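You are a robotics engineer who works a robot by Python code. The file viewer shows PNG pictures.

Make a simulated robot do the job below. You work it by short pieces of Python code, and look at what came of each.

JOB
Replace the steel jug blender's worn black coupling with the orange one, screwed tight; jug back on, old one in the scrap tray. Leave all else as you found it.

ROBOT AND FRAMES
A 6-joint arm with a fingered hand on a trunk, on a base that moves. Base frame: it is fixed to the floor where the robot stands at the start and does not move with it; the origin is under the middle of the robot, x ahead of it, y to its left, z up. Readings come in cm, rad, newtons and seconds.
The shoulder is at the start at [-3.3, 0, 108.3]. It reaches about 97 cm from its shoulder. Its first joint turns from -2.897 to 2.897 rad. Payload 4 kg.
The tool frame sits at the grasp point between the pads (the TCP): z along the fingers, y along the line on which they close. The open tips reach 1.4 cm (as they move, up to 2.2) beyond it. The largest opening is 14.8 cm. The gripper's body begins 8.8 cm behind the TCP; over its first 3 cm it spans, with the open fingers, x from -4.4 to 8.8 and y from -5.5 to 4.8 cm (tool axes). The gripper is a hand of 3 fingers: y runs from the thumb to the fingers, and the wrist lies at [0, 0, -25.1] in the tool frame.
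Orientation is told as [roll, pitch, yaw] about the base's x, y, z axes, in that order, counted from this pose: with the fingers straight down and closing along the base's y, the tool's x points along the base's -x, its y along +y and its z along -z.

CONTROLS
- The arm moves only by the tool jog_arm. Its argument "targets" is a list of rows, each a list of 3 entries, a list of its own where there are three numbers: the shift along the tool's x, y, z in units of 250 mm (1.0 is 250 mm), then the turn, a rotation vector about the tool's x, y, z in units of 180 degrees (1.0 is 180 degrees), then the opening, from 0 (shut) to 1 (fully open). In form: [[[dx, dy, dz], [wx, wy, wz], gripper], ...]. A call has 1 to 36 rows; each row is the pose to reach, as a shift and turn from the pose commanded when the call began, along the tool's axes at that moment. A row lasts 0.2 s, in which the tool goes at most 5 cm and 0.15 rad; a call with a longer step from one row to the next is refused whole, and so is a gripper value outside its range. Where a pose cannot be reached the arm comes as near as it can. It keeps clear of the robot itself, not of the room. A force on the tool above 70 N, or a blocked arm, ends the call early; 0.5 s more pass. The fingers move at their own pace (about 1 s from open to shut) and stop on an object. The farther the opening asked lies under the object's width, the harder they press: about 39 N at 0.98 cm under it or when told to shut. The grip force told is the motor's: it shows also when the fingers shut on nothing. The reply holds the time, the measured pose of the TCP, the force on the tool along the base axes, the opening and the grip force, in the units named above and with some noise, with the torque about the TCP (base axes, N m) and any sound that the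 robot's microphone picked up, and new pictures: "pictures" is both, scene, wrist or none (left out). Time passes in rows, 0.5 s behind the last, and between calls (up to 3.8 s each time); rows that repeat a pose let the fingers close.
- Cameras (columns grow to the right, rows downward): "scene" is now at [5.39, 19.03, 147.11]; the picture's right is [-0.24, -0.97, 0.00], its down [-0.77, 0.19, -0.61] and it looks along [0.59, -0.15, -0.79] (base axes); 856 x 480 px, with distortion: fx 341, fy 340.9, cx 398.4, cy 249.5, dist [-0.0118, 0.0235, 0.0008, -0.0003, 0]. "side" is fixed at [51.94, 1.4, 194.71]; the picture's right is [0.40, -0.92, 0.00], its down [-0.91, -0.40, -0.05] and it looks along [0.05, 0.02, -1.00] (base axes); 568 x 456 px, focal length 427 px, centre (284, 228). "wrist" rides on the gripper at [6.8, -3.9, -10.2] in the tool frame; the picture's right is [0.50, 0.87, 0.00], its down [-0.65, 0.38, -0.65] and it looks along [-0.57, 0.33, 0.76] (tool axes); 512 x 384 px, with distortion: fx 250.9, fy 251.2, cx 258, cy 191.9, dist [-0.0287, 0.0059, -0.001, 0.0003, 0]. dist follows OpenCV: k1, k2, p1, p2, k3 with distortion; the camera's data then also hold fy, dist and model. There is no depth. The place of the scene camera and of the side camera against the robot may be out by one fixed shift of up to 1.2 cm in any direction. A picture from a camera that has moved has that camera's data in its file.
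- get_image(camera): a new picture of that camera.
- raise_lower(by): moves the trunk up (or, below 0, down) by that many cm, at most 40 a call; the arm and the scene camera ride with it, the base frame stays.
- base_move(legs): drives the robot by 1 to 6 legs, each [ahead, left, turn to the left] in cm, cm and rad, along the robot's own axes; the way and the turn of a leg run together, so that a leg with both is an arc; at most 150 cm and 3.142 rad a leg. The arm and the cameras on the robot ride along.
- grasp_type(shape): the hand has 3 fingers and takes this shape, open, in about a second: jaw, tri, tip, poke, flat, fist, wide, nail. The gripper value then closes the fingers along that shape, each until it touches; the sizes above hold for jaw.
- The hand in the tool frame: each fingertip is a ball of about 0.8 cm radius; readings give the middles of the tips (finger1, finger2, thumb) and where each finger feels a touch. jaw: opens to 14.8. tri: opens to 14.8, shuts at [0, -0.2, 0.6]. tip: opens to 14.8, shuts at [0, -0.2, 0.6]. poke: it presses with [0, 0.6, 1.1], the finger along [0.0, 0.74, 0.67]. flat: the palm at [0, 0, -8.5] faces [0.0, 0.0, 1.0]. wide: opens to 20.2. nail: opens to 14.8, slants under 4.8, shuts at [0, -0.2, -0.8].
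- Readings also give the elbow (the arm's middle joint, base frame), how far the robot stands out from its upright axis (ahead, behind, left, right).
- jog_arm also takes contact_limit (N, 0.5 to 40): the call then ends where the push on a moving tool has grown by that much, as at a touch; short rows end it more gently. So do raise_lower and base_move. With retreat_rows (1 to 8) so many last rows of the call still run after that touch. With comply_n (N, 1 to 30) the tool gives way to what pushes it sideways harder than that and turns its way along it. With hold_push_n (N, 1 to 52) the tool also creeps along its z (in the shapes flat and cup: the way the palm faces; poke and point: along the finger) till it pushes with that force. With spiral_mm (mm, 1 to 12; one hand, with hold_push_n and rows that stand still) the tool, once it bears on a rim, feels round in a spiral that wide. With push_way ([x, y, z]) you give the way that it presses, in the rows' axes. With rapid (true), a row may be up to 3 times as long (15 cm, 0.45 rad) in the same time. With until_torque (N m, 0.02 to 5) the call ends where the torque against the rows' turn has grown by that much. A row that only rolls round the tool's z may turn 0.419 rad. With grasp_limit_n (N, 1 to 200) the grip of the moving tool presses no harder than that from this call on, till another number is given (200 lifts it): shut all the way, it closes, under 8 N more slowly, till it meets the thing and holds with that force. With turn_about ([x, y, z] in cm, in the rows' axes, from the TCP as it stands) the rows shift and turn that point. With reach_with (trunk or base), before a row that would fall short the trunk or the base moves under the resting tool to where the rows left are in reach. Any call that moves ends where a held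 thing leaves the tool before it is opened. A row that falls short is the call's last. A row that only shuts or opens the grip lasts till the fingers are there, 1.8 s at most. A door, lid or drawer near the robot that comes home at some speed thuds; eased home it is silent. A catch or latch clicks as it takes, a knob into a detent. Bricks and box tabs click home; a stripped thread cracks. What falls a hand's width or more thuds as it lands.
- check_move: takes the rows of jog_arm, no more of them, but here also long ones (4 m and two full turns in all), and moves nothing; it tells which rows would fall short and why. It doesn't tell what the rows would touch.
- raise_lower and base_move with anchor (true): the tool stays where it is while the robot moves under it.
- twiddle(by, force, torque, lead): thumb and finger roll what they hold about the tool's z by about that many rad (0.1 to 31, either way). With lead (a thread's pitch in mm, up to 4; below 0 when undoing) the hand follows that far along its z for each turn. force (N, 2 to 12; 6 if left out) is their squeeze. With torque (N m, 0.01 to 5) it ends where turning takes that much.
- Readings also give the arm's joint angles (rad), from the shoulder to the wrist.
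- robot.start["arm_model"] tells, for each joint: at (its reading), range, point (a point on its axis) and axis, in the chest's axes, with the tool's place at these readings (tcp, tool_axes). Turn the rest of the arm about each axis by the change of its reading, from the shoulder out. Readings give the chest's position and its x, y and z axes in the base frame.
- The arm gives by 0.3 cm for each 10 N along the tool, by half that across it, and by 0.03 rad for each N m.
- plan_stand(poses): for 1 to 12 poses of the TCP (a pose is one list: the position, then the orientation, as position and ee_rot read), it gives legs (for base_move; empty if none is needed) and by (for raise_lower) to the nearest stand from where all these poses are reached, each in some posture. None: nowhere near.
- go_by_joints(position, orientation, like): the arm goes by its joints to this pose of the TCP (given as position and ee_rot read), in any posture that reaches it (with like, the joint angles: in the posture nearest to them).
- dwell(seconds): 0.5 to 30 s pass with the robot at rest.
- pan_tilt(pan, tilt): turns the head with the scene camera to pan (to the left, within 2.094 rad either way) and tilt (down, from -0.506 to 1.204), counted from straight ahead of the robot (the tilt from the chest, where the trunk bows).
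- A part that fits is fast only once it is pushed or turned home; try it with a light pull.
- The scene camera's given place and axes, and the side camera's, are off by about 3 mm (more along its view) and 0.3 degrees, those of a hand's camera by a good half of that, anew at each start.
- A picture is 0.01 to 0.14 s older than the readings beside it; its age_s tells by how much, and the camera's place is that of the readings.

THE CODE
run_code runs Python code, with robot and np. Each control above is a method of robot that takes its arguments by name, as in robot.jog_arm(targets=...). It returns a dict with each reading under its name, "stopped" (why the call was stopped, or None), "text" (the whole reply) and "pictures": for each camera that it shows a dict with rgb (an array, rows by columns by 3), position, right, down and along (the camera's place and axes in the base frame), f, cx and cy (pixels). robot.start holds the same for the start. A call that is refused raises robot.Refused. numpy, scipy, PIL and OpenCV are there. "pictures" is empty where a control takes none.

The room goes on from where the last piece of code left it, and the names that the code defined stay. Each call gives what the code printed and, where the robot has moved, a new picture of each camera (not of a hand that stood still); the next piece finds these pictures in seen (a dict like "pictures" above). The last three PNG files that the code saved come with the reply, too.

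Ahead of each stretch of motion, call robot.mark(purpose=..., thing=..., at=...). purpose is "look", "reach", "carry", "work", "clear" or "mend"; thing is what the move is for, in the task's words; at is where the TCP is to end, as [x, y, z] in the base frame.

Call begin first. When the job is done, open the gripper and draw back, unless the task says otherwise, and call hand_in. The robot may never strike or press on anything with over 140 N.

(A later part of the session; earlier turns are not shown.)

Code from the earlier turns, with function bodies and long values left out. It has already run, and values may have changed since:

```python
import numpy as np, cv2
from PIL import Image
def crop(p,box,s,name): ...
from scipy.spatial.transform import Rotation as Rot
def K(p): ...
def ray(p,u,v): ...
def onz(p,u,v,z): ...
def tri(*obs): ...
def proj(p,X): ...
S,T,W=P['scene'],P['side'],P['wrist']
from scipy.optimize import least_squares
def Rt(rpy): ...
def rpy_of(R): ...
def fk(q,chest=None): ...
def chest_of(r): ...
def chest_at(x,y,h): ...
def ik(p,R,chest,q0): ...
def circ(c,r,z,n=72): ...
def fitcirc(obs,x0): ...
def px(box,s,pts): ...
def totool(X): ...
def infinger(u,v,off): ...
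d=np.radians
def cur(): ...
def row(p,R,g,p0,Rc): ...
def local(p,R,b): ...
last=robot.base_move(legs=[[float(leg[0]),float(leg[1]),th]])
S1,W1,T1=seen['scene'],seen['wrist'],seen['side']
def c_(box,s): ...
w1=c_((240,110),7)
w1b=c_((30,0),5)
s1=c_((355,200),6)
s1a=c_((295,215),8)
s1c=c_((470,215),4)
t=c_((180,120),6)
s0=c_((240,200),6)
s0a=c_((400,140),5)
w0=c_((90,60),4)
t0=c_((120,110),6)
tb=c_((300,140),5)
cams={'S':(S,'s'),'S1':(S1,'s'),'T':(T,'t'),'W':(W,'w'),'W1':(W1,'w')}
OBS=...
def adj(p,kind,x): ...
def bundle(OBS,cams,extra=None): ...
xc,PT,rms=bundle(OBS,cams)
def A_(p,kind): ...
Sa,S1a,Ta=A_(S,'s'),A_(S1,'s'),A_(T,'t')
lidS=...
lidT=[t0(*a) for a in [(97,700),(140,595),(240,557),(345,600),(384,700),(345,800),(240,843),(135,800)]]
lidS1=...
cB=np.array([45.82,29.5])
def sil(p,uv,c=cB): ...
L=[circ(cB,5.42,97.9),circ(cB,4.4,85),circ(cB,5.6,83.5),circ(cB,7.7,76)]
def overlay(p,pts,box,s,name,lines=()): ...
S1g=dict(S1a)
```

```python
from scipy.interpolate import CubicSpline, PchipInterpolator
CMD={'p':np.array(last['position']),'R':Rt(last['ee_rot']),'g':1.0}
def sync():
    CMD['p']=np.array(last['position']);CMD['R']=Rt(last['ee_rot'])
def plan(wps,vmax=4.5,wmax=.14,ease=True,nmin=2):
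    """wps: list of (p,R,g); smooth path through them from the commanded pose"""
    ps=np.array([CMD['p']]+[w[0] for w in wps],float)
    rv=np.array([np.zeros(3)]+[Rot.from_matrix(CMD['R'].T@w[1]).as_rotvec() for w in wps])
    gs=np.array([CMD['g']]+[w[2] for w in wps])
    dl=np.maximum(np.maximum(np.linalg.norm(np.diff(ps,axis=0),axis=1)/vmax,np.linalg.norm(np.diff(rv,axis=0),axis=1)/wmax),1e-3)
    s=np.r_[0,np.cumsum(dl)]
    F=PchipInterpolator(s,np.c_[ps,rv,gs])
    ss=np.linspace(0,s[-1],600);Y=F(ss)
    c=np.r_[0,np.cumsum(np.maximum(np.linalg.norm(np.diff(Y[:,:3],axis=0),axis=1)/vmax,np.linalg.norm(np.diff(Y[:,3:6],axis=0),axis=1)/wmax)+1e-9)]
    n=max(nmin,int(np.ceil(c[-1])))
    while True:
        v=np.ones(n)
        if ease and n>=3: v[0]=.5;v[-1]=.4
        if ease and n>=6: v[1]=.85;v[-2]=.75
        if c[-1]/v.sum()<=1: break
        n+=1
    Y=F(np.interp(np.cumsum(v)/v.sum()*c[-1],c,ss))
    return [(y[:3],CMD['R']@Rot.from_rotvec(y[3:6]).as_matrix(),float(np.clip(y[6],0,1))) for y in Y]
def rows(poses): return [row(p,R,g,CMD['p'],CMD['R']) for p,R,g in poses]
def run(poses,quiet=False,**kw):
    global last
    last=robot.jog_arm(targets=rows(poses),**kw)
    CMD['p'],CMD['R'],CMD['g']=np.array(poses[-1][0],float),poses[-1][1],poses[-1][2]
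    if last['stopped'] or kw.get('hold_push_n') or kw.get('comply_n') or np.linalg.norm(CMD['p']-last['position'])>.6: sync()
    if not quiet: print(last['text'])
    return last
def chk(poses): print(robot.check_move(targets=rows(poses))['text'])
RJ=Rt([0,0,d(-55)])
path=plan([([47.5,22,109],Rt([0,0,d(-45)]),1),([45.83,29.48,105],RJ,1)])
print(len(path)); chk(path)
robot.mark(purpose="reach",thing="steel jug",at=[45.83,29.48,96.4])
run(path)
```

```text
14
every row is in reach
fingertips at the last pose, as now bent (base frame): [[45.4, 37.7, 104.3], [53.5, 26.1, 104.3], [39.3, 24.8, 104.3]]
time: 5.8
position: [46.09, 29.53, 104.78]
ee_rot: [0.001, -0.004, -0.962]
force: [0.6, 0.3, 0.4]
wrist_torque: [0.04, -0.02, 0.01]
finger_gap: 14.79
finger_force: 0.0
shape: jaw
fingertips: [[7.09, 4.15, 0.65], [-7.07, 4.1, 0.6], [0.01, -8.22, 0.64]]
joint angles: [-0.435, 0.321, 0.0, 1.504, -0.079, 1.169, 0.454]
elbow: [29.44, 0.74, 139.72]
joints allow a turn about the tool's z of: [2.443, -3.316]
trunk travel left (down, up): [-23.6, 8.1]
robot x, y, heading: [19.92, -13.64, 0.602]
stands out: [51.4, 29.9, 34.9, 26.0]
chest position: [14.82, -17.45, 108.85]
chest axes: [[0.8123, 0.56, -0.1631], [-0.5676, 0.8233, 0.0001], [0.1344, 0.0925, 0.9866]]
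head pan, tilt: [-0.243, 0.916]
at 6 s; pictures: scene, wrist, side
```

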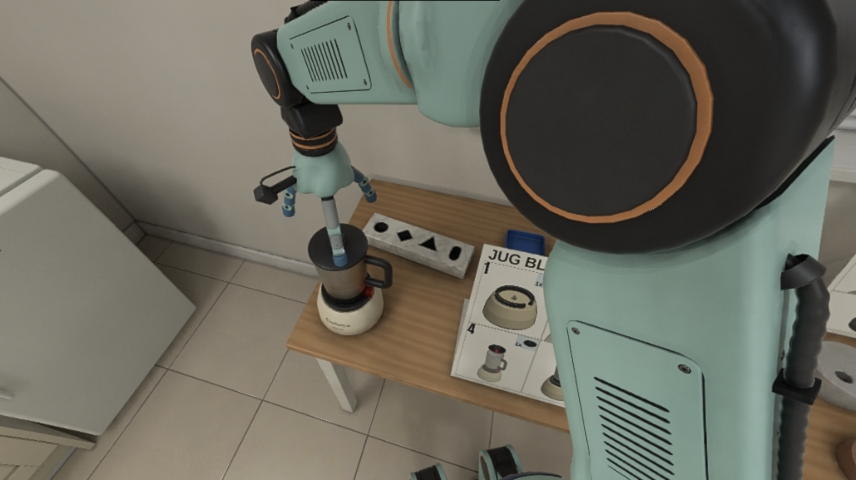

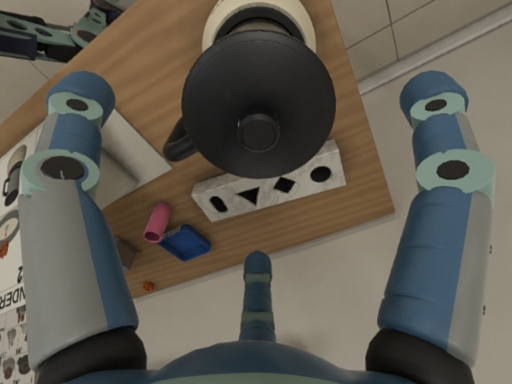

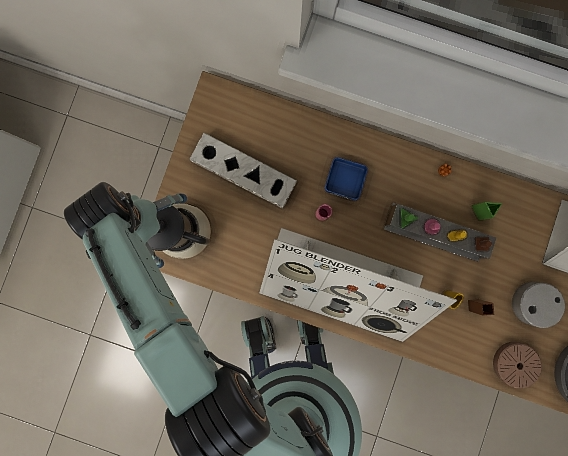

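```python
W2,S2=seen['wrist'],seen['scene']
W2a=A_(W2,'w')
def edgefit(p,c,r,z,angs,span=.6,sign=1,fixz=False,fixr=False,chan=None):
    g=p['rgb'].astype(np.float32).mean(2) if chan is None else chan
    g=cv2.GaussianBlur(g,(0,0),.7)
    from scipy.ndimage import map_coordinates
    pts=[]
    for a in angs:
        rr=np.linspace(r-span,r+span,61)
        X=np.stack([c[0]+rr*np.cos(a),c[1]+rr*np.sin(a),np.full(61,z)],1)
        uv=proj(p,X); v=map_coordinates(g,[uv[:,1]-.5,uv[:,0]-.5],order=1)
        dv=np.gradient(v)*sign; i=np.argmax(dv)
        if dv[i]>.5 and 1<i<59: pts.append(tuple(uv[i]))
    return pts
lp=edgefit(W2a,cB,5.45,98,np.radians(np.arange(0,360,6)))
print(len(lp))
def fitc(obs,x0,fix={}):
    rs=[ray(p,u,v) for p,pts in obs for u,v in pts]
    O=np.array([a for a,b in rs]);D=np.array([b for a,b in rs])
    def f(x):
        X=O+D*((x[2]-O[:,2])/D[:,2])[:,None]
        return np.r_[np.hypot(X[:,0]-x[0],X[:,1]-x[1])-x[3],[10*(x[k]-v) for k,v in fix.items()]]
    s=least_squares(f,x0,loss='soft_l1',f_scale=.05); return s.x,np.median(np.abs(s.fun))
print(fitc([(W2a,lp)],[45,29,98,5.4],{2:98}), fitc([(W2a,lp),(Sa,lidS),(Ta,lidT),(S1a,lidS1)],[45,29,98,5.4]))
Wg=dict(W2a);Wg['rgb']=(255*(W2['rgb']/255.)**.6).astype(np.uint8)
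overlay(Wg,[[*cB,100.4]],(150,0,370,230),5,'a.png',[circ(cB,5.45,98),circ(cB,5.6,83.5)])
print(robot.get_image(camera='wrist')['text'])
```

```text
56
(array([45.932, 29.646, 98.   ,  5.439]), np.float64(0.016445866668067133)) (array([46.004, 29.595, 97.798,  5.504]), np.float64(0.029933341988778395))
taken
at 6 s; pictures: a.png
```

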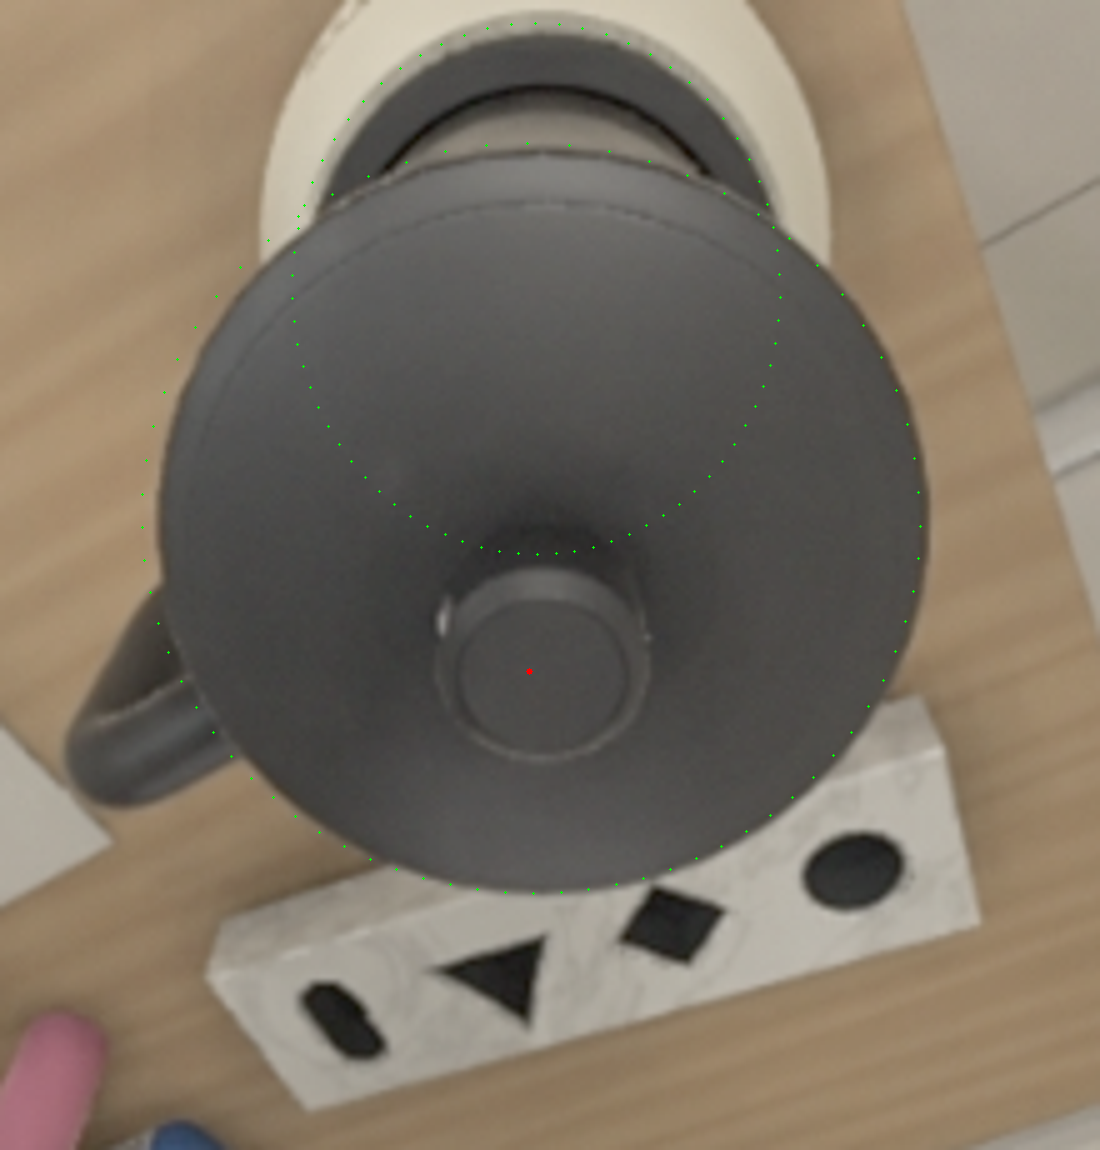

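```python
cB=np.array([45.95,29.62])
CMD['p']=np.array(last['position'])
path=plan([([*cB,100.5],RJ,1),([*cB,96.3],RJ,.95)],vmax=3)
path+= [([*cB,96.3],RJ,g) for g in (.82,.72,.6,.55,.55)]
run(path,grasp_limit_n=22)
crop(seen['scene'],(275,175,415,345),6,'a.png') if False else None
```

```text
time: 9.9
position: [46.0, 29.6, 96.23]
ee_rot: [0.004, -0.005, -0.963]
force: [0.8, 0.0, -0.8]
mean force: [0.12, 0.31, -0.13]
wrist_torque: [0.07, -0.15, -0.01]
finger_gap: 9.87
finger_force: 21.6
shape: jaw
fingertips: [[4.89, 3.01, 0.57], [-4.71, 2.85, 0.57], [-0.03, -5.79, 0.56]]
touch: [[4.56, 2.67, 0.62], [-4.45, 2.57, 0.64], [0.04, -5.45, -1.6]]
joint angles: [-0.424, 0.407, 0.0, 1.625, -0.087, 0.96, 0.464]
elbow: [30.79, 2.72, 138.02]
joints allow a turn about the tool's z of: [2.443, -3.491]
trunk travel left (down, up): [-23.6, 8.1]
robot x, y, heading: [19.92, -13.63, 0.602]
stands out: [51.6, 29.9, 34.9, 26.0]
chest position: [14.84, -17.41, 108.85]
chest axes: [[0.8122, 0.5599, -0.1635], [-0.5676, 0.8233, 0.0], [0.1346, 0.0928, 0.9865]]
head pan, tilt: [-0.243, 0.916]
heard: pop
at 10 s; pictures: scene, wrist, side
```

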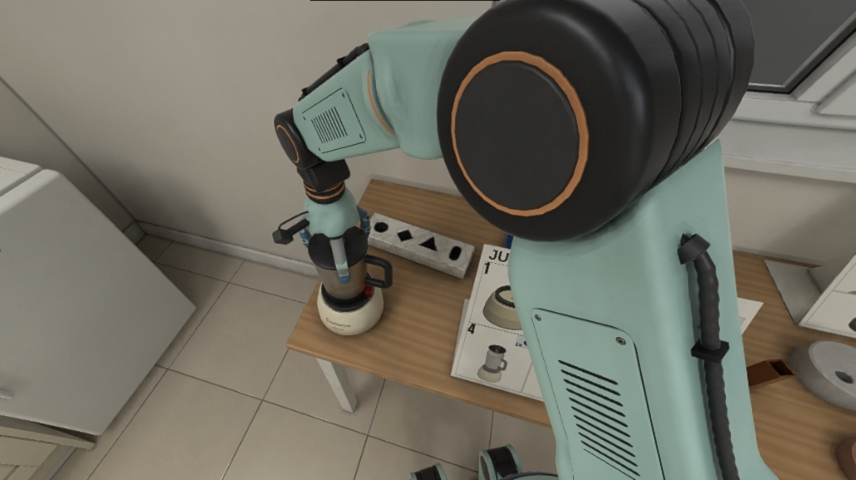

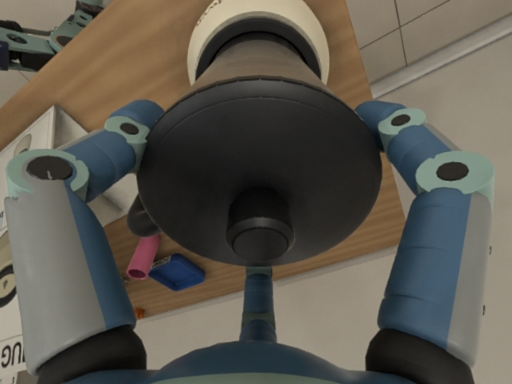

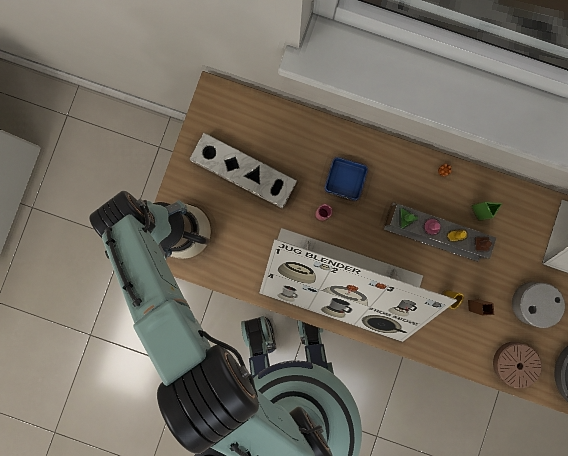

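```python
W3,S3=seen['wrist'],seen['scene']
W3a=A_(W3,'w');S3a=A_(S3,'s')
def gam(p,g=.6):
    q=dict(p);q['rgb']=(255*(p['rgb']/255.)**g).astype(np.uint8);return q
overlay(gam(W3a),[[*cB,100.4]],(110,0,410,290),4,'a.png',[circ(cB,5.45,98),circ(cB,5.6,83.5)])
overlay(gam(S3a),[],(285,205,405,345),8,'b.png',[circ(cB,5.45,98)])
```

```text
at 10 s; pictures: a.png, b.png
```

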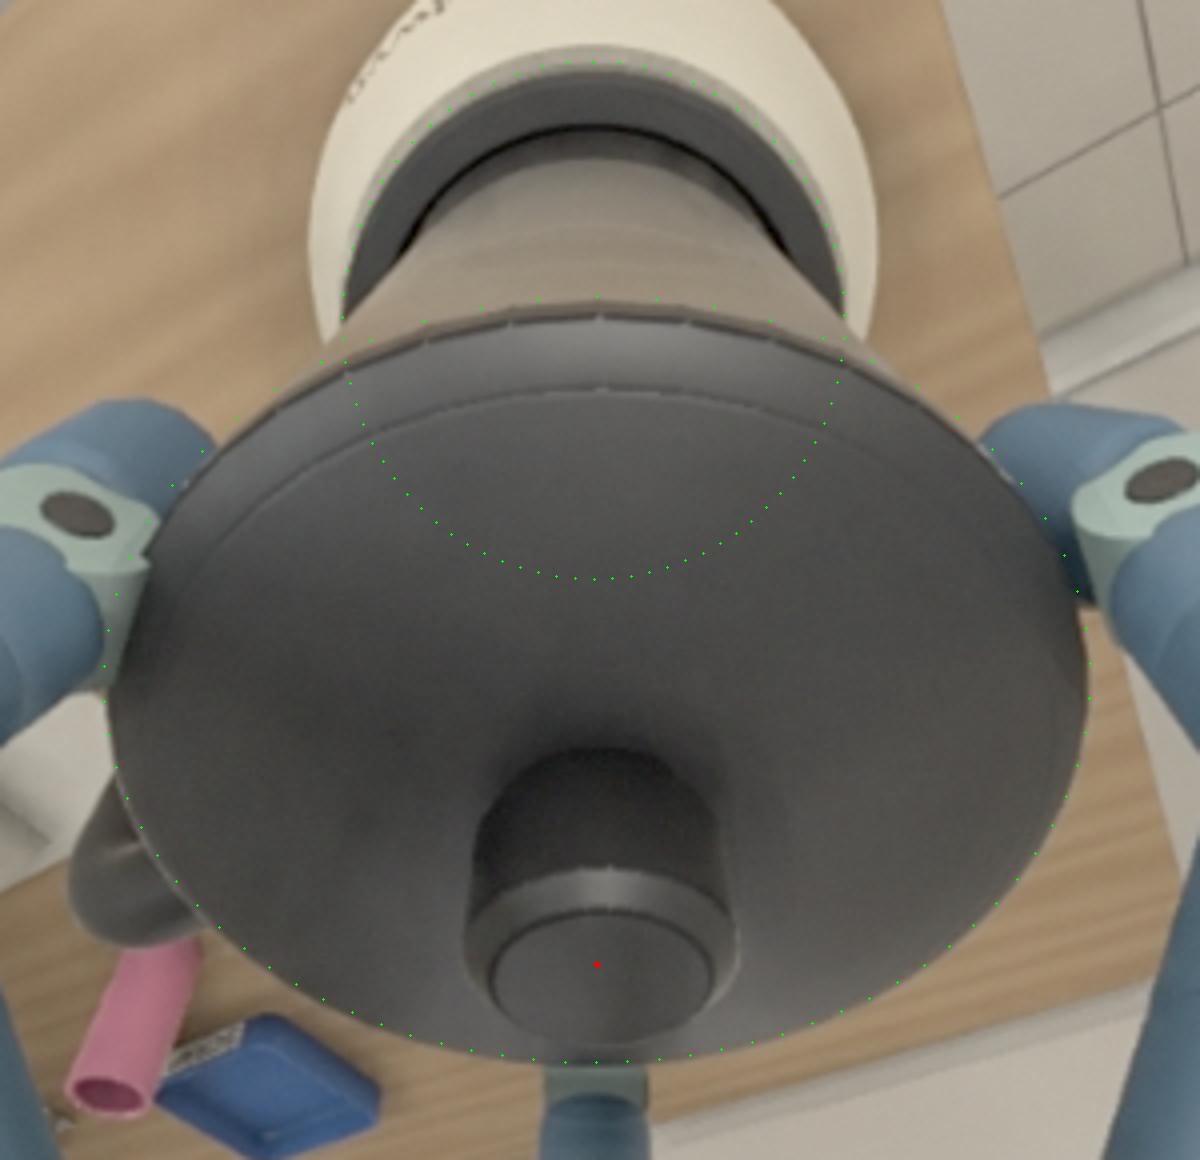

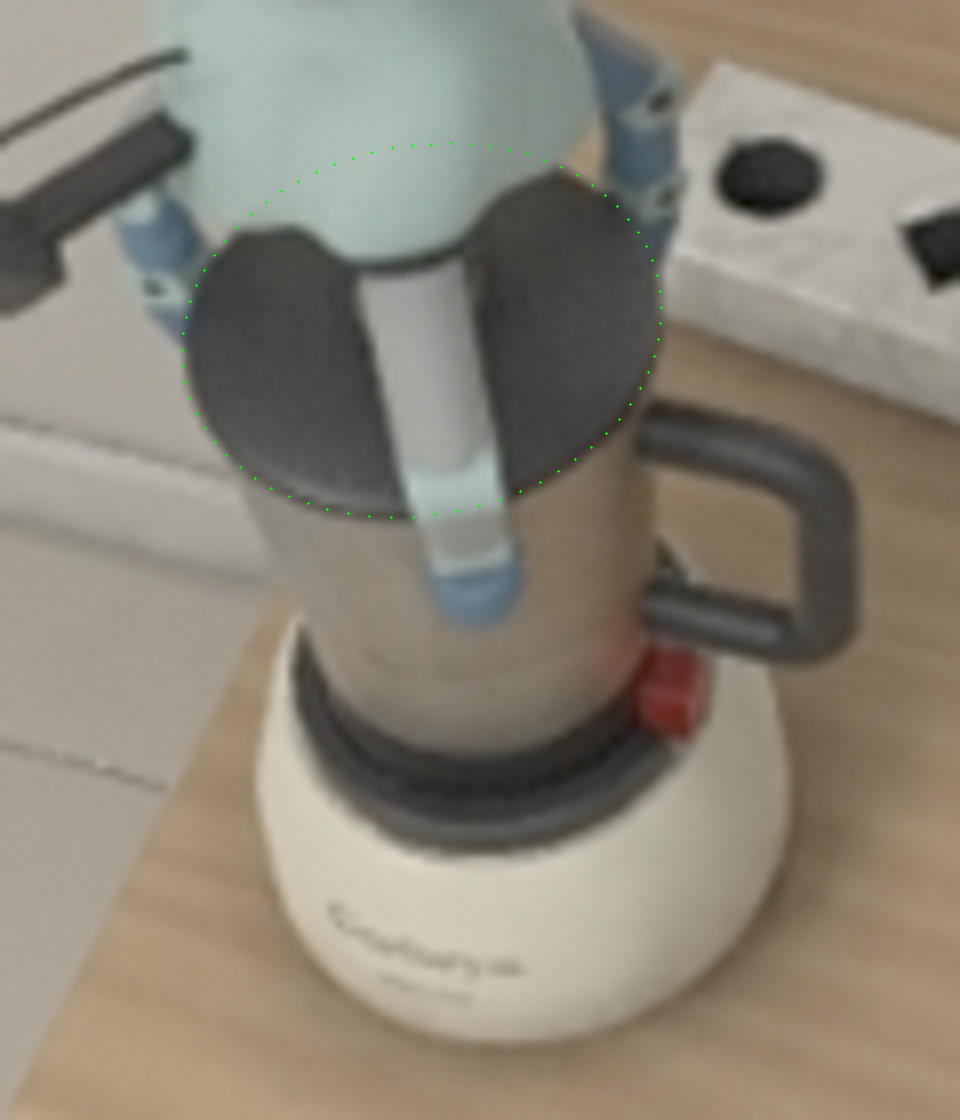

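```python
GRASP_JUG=dict(p=np.array(last['position']),R=Rt(last['ee_rot']),cmd=CMD['p'].copy())
robot.mark(purpose="carry",thing="steel jug",at=[55,16.5,88])
path=[([*cB,z],RJ,.55) for z in (96.7,97.2,97.7,98.2,98.7,99.2,99.7,100.2,100.7,101.2,101.7)]
run(path,contact_limit=16)
```

```text
time: 13.2
position: [45.86, 29.57, 101.73]
ee_rot: [0.0, 0.0, -0.961]
force: [0.4, -0.2, -5.7]
wrist_torque: [0.1, -0.03, -0.01]
finger_gap: 9.86
finger_force: 21.9
shape: jaw
fingertips: [[4.89, 3.01, 0.57], [-4.71, 2.85, 0.57], [-0.03, -5.79, 0.56]]
touch: [[4.66, 2.69, 0.65], [-4.37, 2.67, 0.63], [0.15, -5.35, -1.58]]
joint angles: [-0.433, 0.346, 0.0, 1.559, -0.079, 1.091, 0.457]
elbow: [29.75, 1.14, 139.23]
joints allow a turn about the tool's z of: [2.443, -3.316]
trunk travel left (down, up): [-23.6, 8.1]
robot x, y, heading: [19.91, -13.63, 0.602]
stands out: [51.4, 29.9, 34.9, 26.0]
chest position: [14.83, -17.41, 108.85]
chest axes: [[0.8123, 0.56, -0.1634], [-0.5676, 0.8233, -0.0001], [0.1345, 0.0928, 0.9866]]
head pan, tilt: [-0.243, 0.916]
at 13 s; pictures: scene, wrist, side
```

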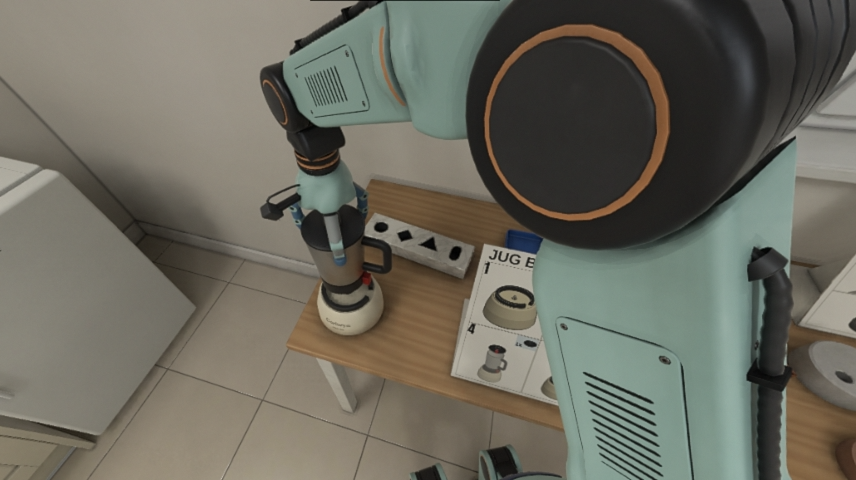

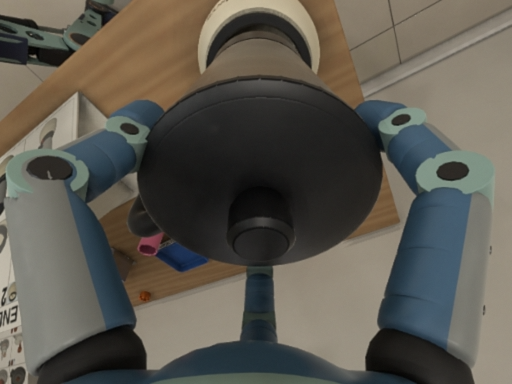

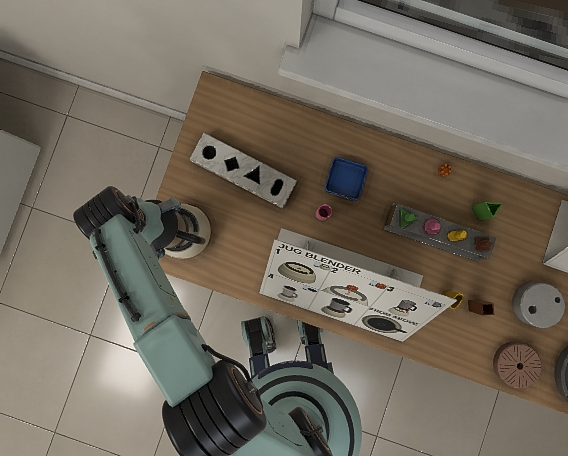

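```python
S4a=A_(seen['scene'],'s')
overlay(gam(S4a),[],(295,225,405,345),8,'a.png',[circ(cB,4.4,88),circ(cB,5.6,83.5)])
```

```text
at 13 s; pictures: a.png
```

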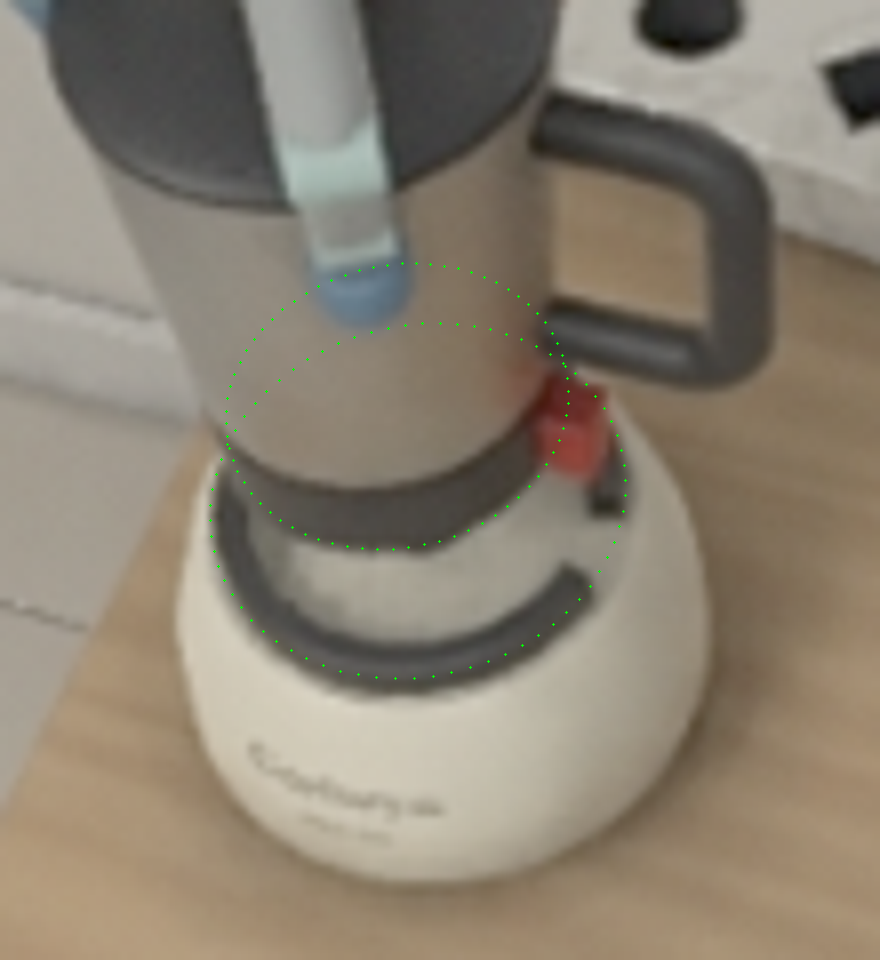

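```python
cP=np.array([55.0,16.6])
path=plan([([48.2,26.2,102.4],RJ,.55),([53.6,18.6,100.5],RJ,.55),([*cP,95],RJ,.55),([*cP,89.3],RJ,.55)],vmax=3)
run(path,quiet=True);print(last['position'],last['force'],last['stopped'])
path=[([*cP,z],RJ,.55) for z in np.arange(89.0,86.7,-.25)]
run(path,contact_limit=4.5)
```

```text
[54.93, 16.54, 89.63] [-0.5, -0.3, -4.4] None
time: 18.0
position: [54.94, 16.51, 87.85]
ee_rot: [0.002, 0.0, -0.961]
force: [0.2, 0.0, -4.7]
wrist_torque: [0.1, -0.01, 0.0]
finger_gap: 9.82
finger_force: 21.8
shape: jaw
fingertips: [[4.89, 3.01, 0.57], [-4.71, 2.85, 0.57], [-0.03, -5.79, 0.56]]
touch: [[4.67, 2.7, 0.67], [-4.29, 2.56, 0.59], [0.03, -5.38, -1.62]]
joint angles: [-0.106, 0.443, 0.0, 1.84, -0.03, 0.696, 0.122]
elbow: [35.81, -0.28, 136.92]
joints allow a turn about the tool's z of: [2.793, -3.142]
trunk travel left (down, up): [-23.6, 8.1]
robot x, y, heading: [19.92, -13.63, 0.602]
stands out: [51.1, 29.9, 34.9, 26.0]
chest position: [14.83, -17.42, 108.85]
chest axes: [[0.8123, 0.56, -0.1634], [-0.5676, 0.8233, 0.0], [0.1345, 0.0927, 0.9866]]
head pan, tilt: [-0.243, 0.916]
stopped in row 8: the force on the tool changed by as much as was asked; the commanded pose now lies on the row's line, as far along as the tool got
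at 18 s; pictures: scene, wrist, side
```

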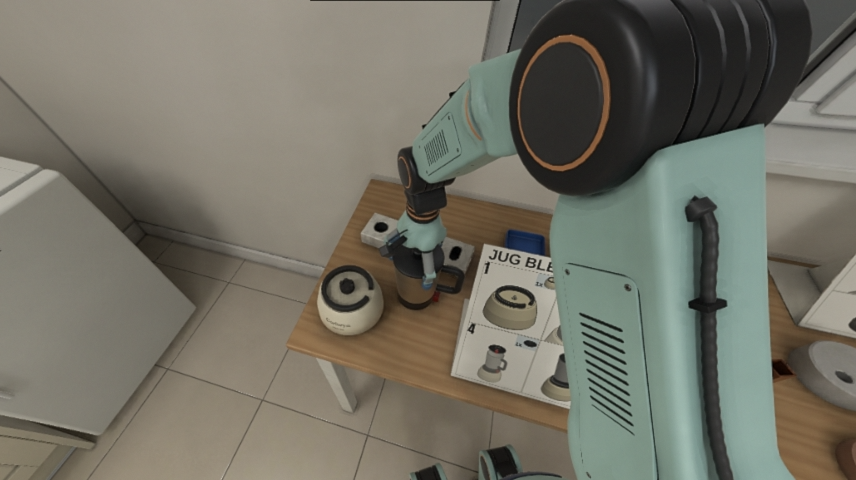

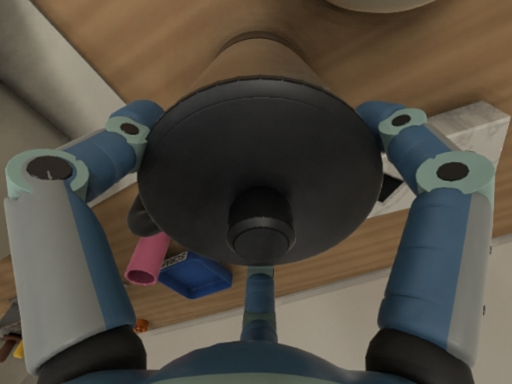

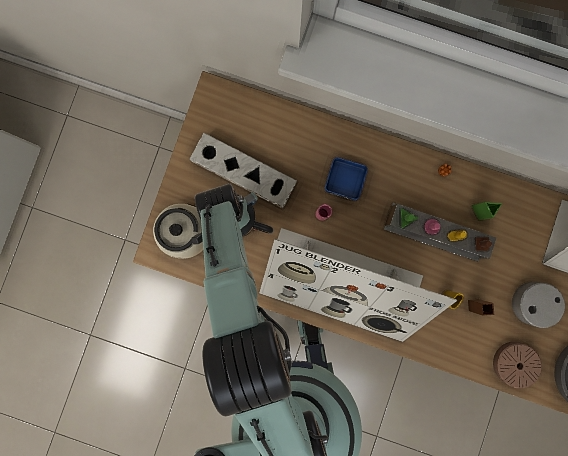

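```python
PARK=dict(p=np.array(last['position']))
S5,T5=seen['scene'],seen['side']
S5a,T5a=A_(S5,'s'),A_(T5,'t')
overlay(gam(S5a),[],(310,255,390,340),12,'a.png',[circ(cB,1.6,85,24),circ(cB,5.6,83.5)])
overlay(gam(T5a),[],(145,195,215,265),14,'b.png',[circ(cB,1.6,85,24),circ(cB,5.6,83.5)])
```

```text
at 18 s; pictures: a.png, b.png
```

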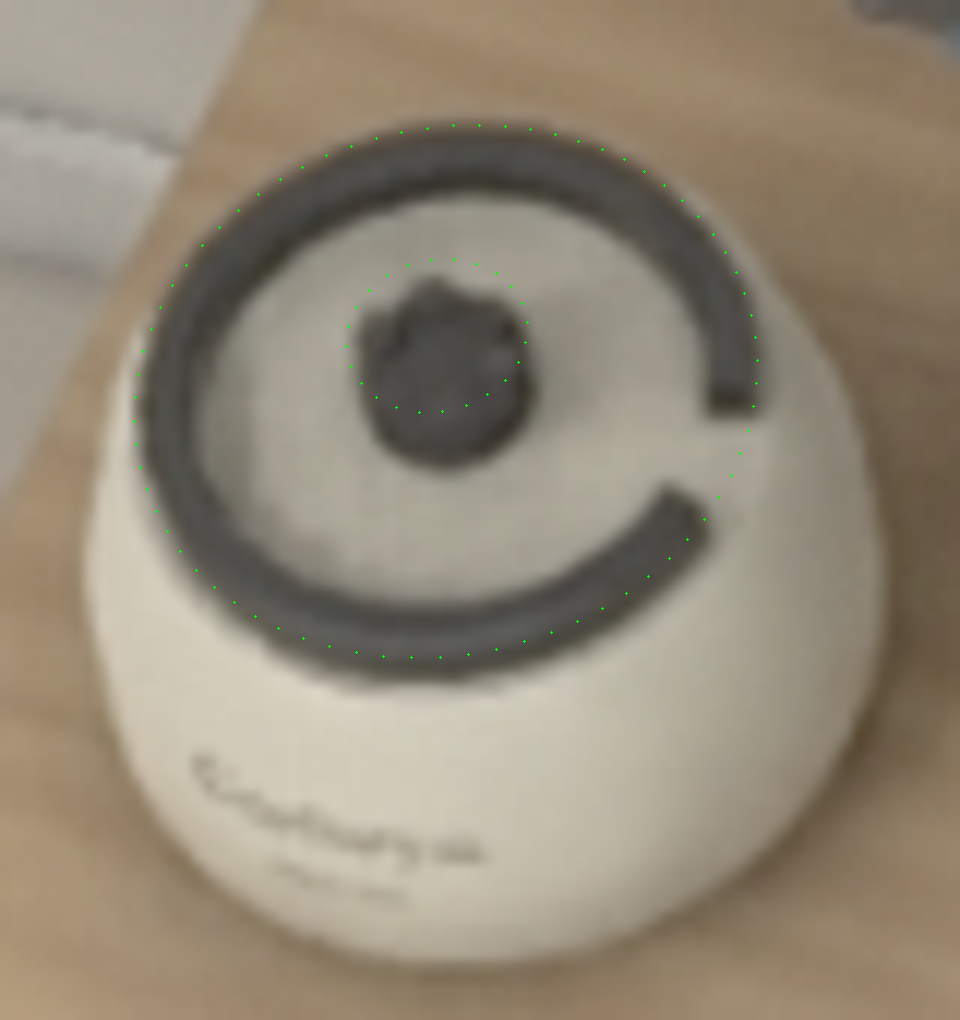

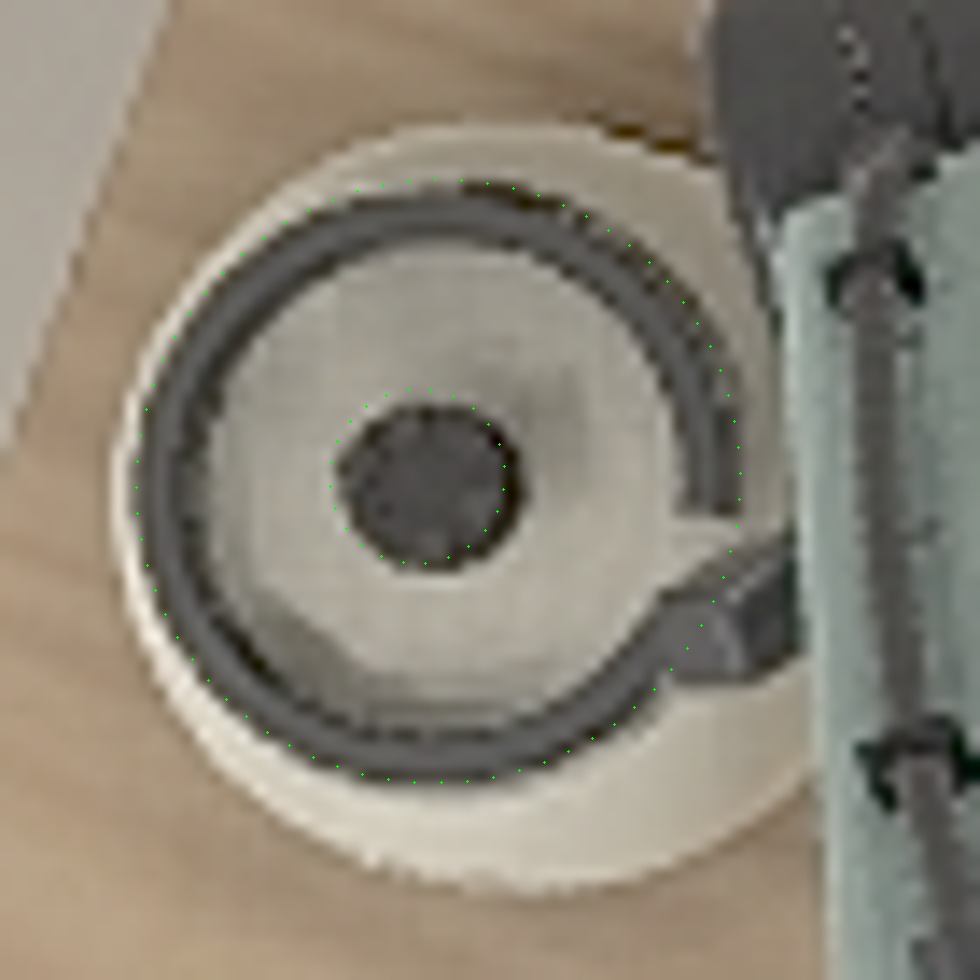

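```python
robot.mark(purpose="clear",thing="steel jug",at=[55,16.5,95])
last=robot.grasp_type(shape='tip');CMD['g']=1.
print(last['position'],last['force'],last['fingertips'],last.get('heard'))
CMD['R']=RJ
p=CMD['p']
robot.mark(purpose="reach",thing="worn black coupling",at=[*cB,84.3])
path=plan([([p[0],p[1],92.5],RJ,1),([53.5,18.8,96],RJ,.95),([48,26.7,95.3],RJ,.6),([*cB,89.5],RJ,.38)],vmax=3.5)
run(path)
```

```text
[54.96, 16.51, 87.85] [-0.6, 0.6, -0.9] [[6.86, 3.97, 0.64], [-6.99, 4.09, 0.55], [0.02, -7.99, 0.61]] snap
time: 21.2
position: [45.95, 29.53, 89.36]
ee_rot: [0.0, -0.002, -0.961]
force: [0.2, 0.9, 0.9]
wrist_torque: [0.0, -0.03, -0.02]
finger_gap: 6.14
finger_force: 0.0
shape: tip
fingertips: [[3.21, 1.94, 0.57], [-3.1, 1.88, 0.56], [0.01, -4.0, 0.62]]
joint angles: [-0.415, 0.508, 0.0, 1.674, -0.096, 0.813, 0.471]
elbow: [32.41, 5.21, 135.86]
joints allow a turn about the tool's z of: [2.443, -3.491]
trunk travel left (down, up): [-23.6, 8.1]
robot x, y, heading: [19.91, -13.63, 0.602]
stands out: [51.8, 29.9, 34.9, 26.0]
chest position: [14.81, -17.44, 108.85]
chest axes: [[0.8123, 0.56, -0.1631], [-0.5676, 0.8233, 0.0], [0.1343, 0.0926, 0.9866]]
head pan, tilt: [-0.243, 0.916]
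at 21 s; pictures: scene, wrist, side
```

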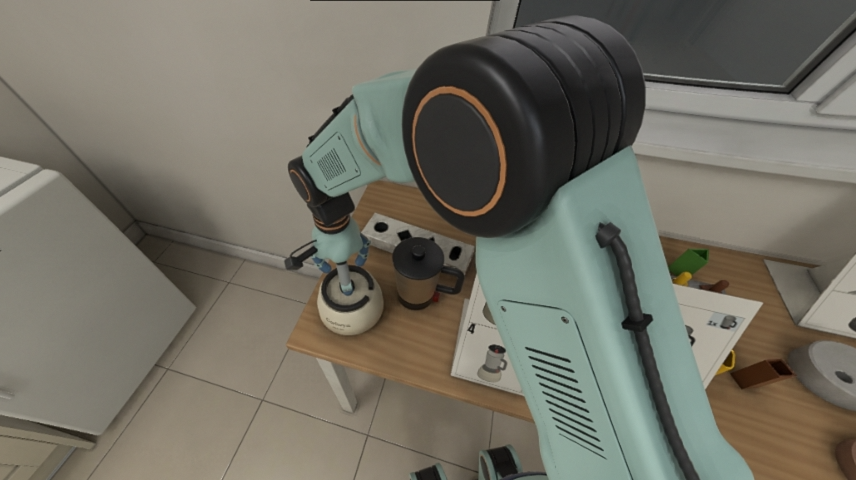

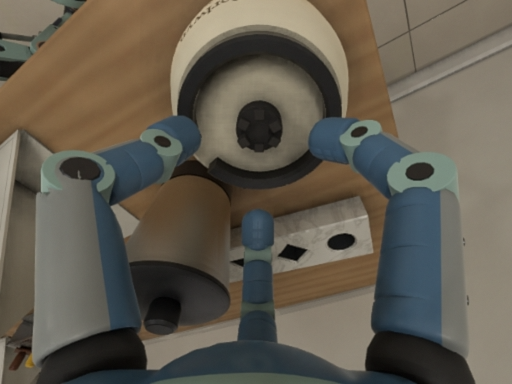

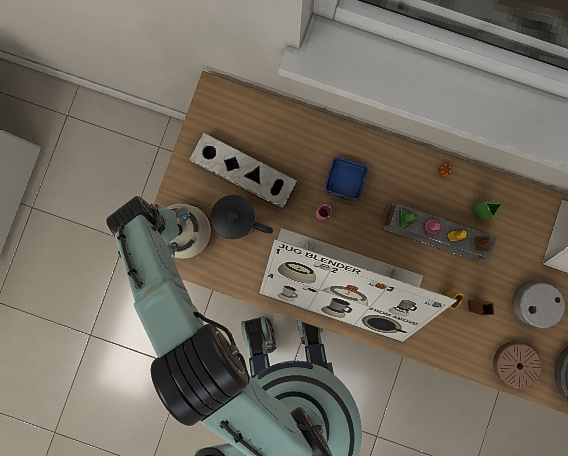

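```python
W6,S6,T6=seen['wrist'],seen['scene'],seen['side']
W6a=A_(W6,'w')
ims=[robot.get_image(camera='wrist')['pictures']['wrist']['rgb'].astype(float) for _ in range(6)]
W6a['rgb']=np.mean(ims,0).astype(np.uint8)
overlay(gam(W6a,.45),[],(220,85,300,165),12,'a.png',[circ(cB,1.6,82.6,24),circ(cB,1.6,84.5,24)])
overlay(gam(W6a,.6),[],(160,0,360,200),5,'b.png',[circ(cB,5.6,83.5),circ(cB,4.6,82.6)])
```

```text
at 21 s; pictures: a.png, b.png
```

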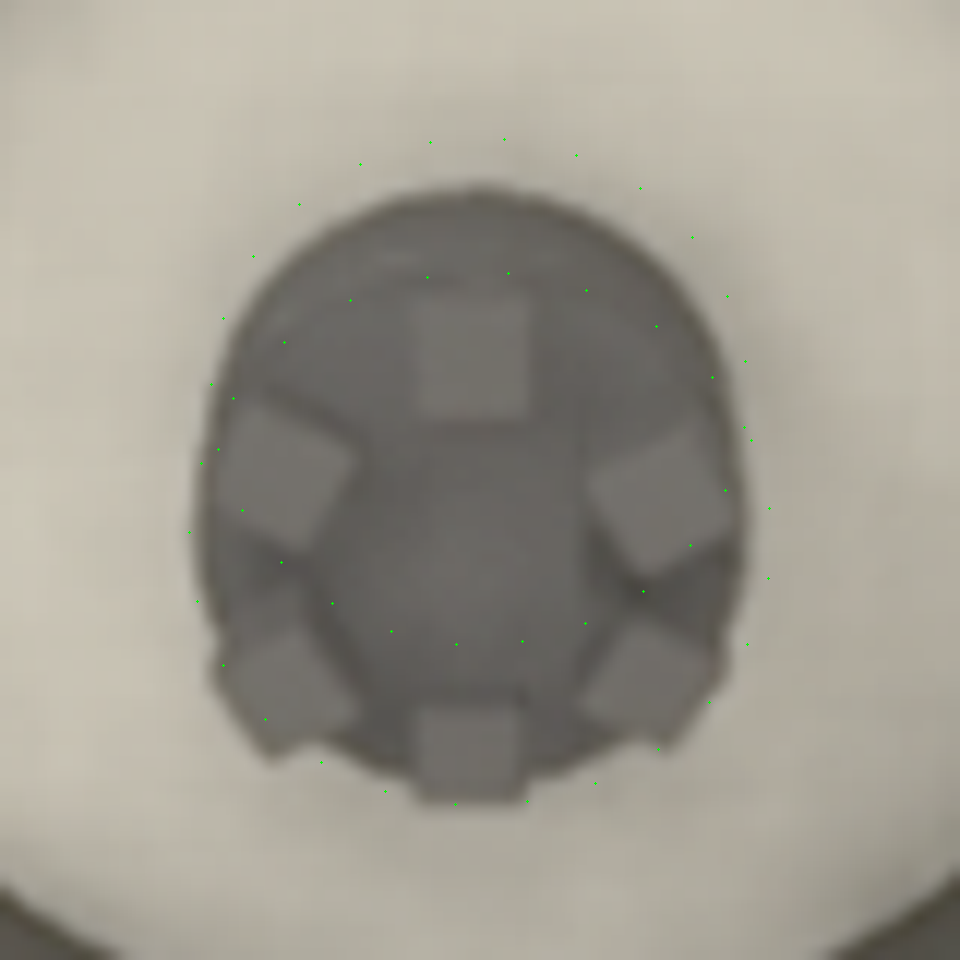

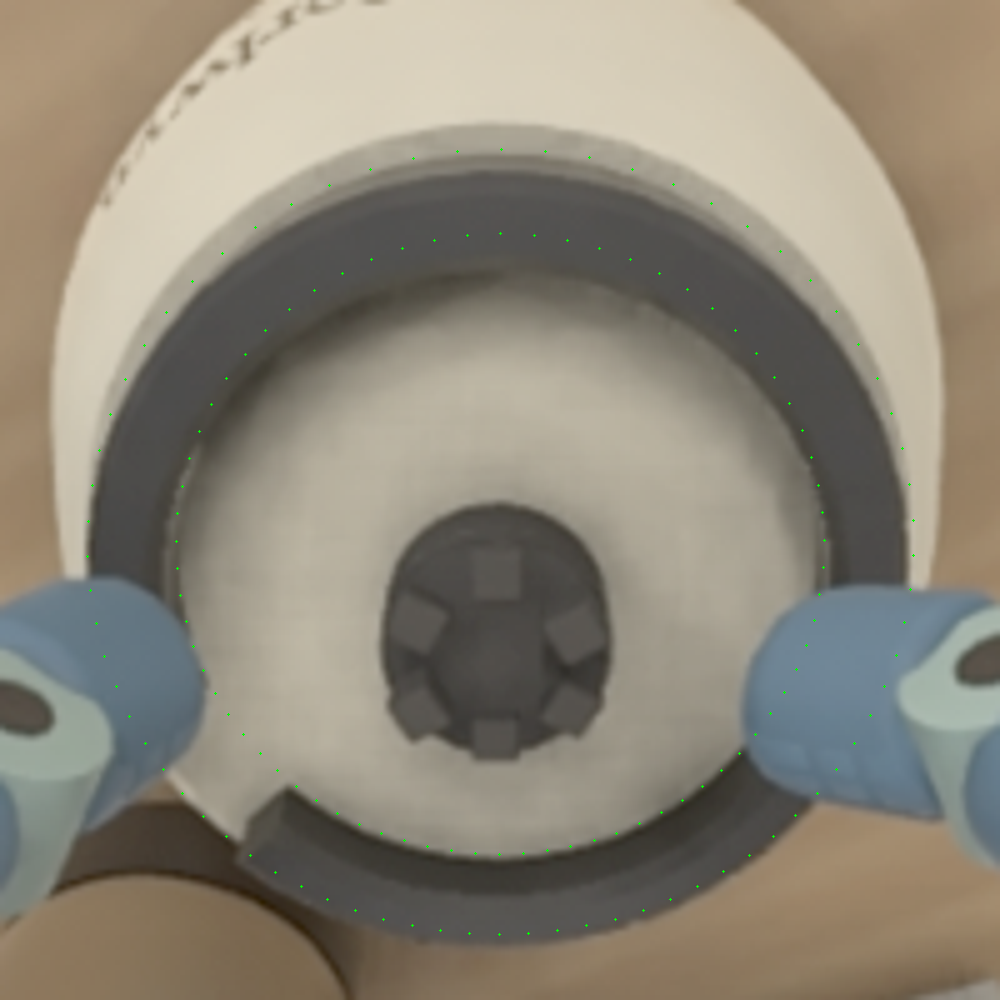

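```python
k=c_((220,85),12)
teeth=[k(*a) for a in [(473,358),(660,500),(650,682),(470,752),(285,690),(280,478)]]
for z in (84.4,84.6,84.8):
    X=np.array([onz(W6a,*t_,z) for t_ in teeth]);print(z,X.mean(0),np.linalg.norm(X-X.mean(0),axis=1),np.degrees(np.arctan2(*(X-X.mean(0))[:,[1,0]].T))%60)
k2=c_((160,0),5)
floor=[k2(*a) for a in [(290,790),(370,835),(500,858),(620,835),(700,790)]]
top=[k2(*a) for a in [(500,123),(350,150),(650,152),(200,255),(800,258),(115,390),(885,390)]]
print(fitc([(W6a,top)],[46,29.6,82.5,5.9],{2:82.55}))
print(sil(W6a,k(195,520),np.array([45.92,29.57])),sil(W6a,k(750,520),np.array([45.92,29.57])))
cC=np.array([45.92,29.57])
CMD['p']=np.array(last['position'])
path=plan([([*cC,86.5],RJ,.26),([*cC,84.3],RJ,.26)],vmax=.6,ease=False)
run(path,contact_limit=4)
```

```text
84.4 [46.117 29.48  84.4  ] [1.303 1.149 1.21  1.093 1.258 1.205] [34.275 30.139 33.347 35.137 37.918 34.   ]
84.6 [46.022 29.524 84.6  ] [1.285 1.134 1.194 1.078 1.242 1.189] [34.275 30.139 33.347 35.137 37.918 34.   ]
84.8 [45.926 29.569 84.8  ] [1.268 1.119 1.178 1.064 1.225 1.173] [34.275 30.139 33.347 35.137 37.918 34.   ]
(array([45.963, 29.593, 82.55 ,  5.735]), np.float64(0.015695689209386465))
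(np.float64(1.51), np.float64(84.66)) (np.float64(1.54), np.float64(84.71))
time: 23.6
position: [45.94, 29.73, 84.41]
ee_rot: [0.0, -0.002, -0.961]
force: [0.9, -0.5, -0.1]
wrist_torque: [-0.01, -0.03, -0.04]
finger_gap: 3.81
finger_force: 0.0
shape: tip
fingertips: [[2.47, 1.38, 0.63], [-2.29, 1.36, 0.58], [0.03, -2.72, 0.62]]
joint angles: [-0.408, 0.599, 0.0, 1.682, -0.103, 0.714, 0.476]
elbow: [33.56, 7.26, 133.27]
joints allow a turn about the tool's z of: [2.443, -3.491]
trunk travel left (down, up): [-23.6, 8.1]
robot x, y, heading: [19.91, -13.63, 0.602]
stands out: [52.0, 29.9, 34.9, 26.0]
chest position: [14.81, -17.43, 108.85]
chest axes: [[0.8123, 0.56, -0.1632], [-0.5676, 0.8233, 0.0], [0.1343, 0.0927, 0.9866]]
head pan, tilt: [-0.243, 0.916]
at 24 s; pictures: scene, wrist, side
```

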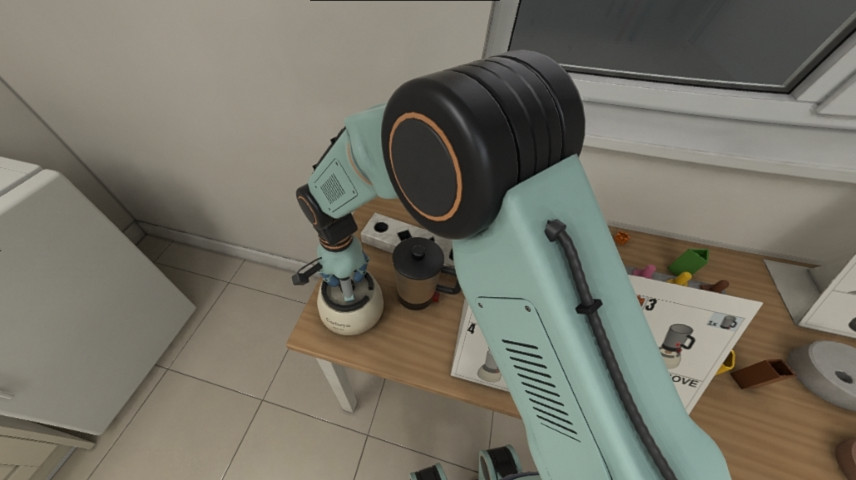

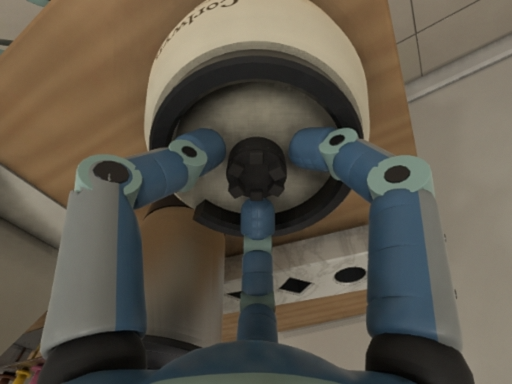

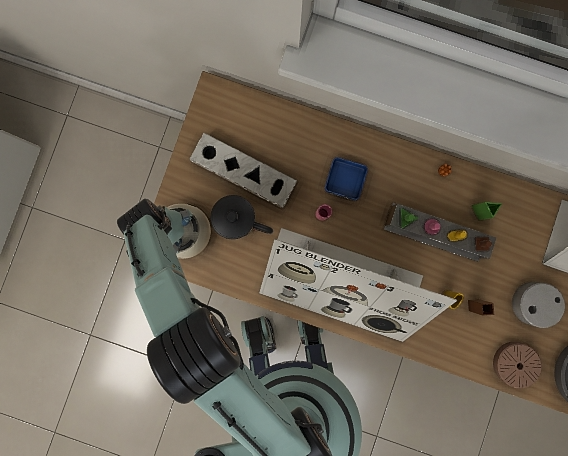

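```python
def wavg(n=4):
    ps=[robot.get_image(camera='wrist')['pictures']['wrist'] for _ in range(n)]
    q=dict(ps[-1]);q['rgb']=np.mean([a['rgb'].astype(float) for a in ps],0).astype(np.uint8)
    for k_ in ('position','right','down','along'): q[k_]=np.mean([a[k_] for a in ps],0)
    return A_(q,'w')
W7a=wavg()
overlay(gam(W7a,.45),[],(200,115,320,225),8,'a.png',[circ(cC,1.52,83,24),circ(cC,1.52,84.8,24)])
robot.mark(purpose="work",thing="worn black coupling",at=[*cC,84.4])
last=robot.twiddle(by=-2.6,force=8,lead=-1.0)
print(last['text'])
W8a=wavg()
overlay(gam(W8a,.45),[],(200,115,320,225),8,'b.png',[circ(cC,1.52,83,24),circ(cC,1.52,84.8,24)])
```

```text
time: 43.1
position: [45.58, 29.85, 84.34]
ee_rot: [0.0, -0.001, 1.099]
force: [0.1, 0.6, 0.3]
mean force: [0.31, -0.07, -0.91]
wrist_torque: [-0.03, 0.0, 0.03]
finger_gap: 3.8
finger_force: 0.0
shape: tip
fingertips: [[2.47, 1.38, 0.63], [-2.29, 1.36, 0.58], [0.03, -2.72, 0.62]]
joint angles: [-0.415, 0.599, 0.0, 1.684, -0.101, 0.71, -1.58]
elbow: [33.34, 7.61, 132.89]
trunk travel left (down, up): [-23.6, 8.1]
robot x, y, heading: [19.91, -13.63, 0.602]
stands out: [51.8, 29.9, 34.9, 26.0]
chest position: [14.81, -17.44, 108.85]
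chest axes: [[0.8123, 0.56, -0.1631], [-0.5676, 0.8233, 0.0], [0.1343, 0.0926, 0.9866]]
head pan, tilt: [-0.243, 0.916]
fingers rolled: -2.601
strokes: 3
at 43 s; pictures: scene, wrist, side, a.png, b.png
```

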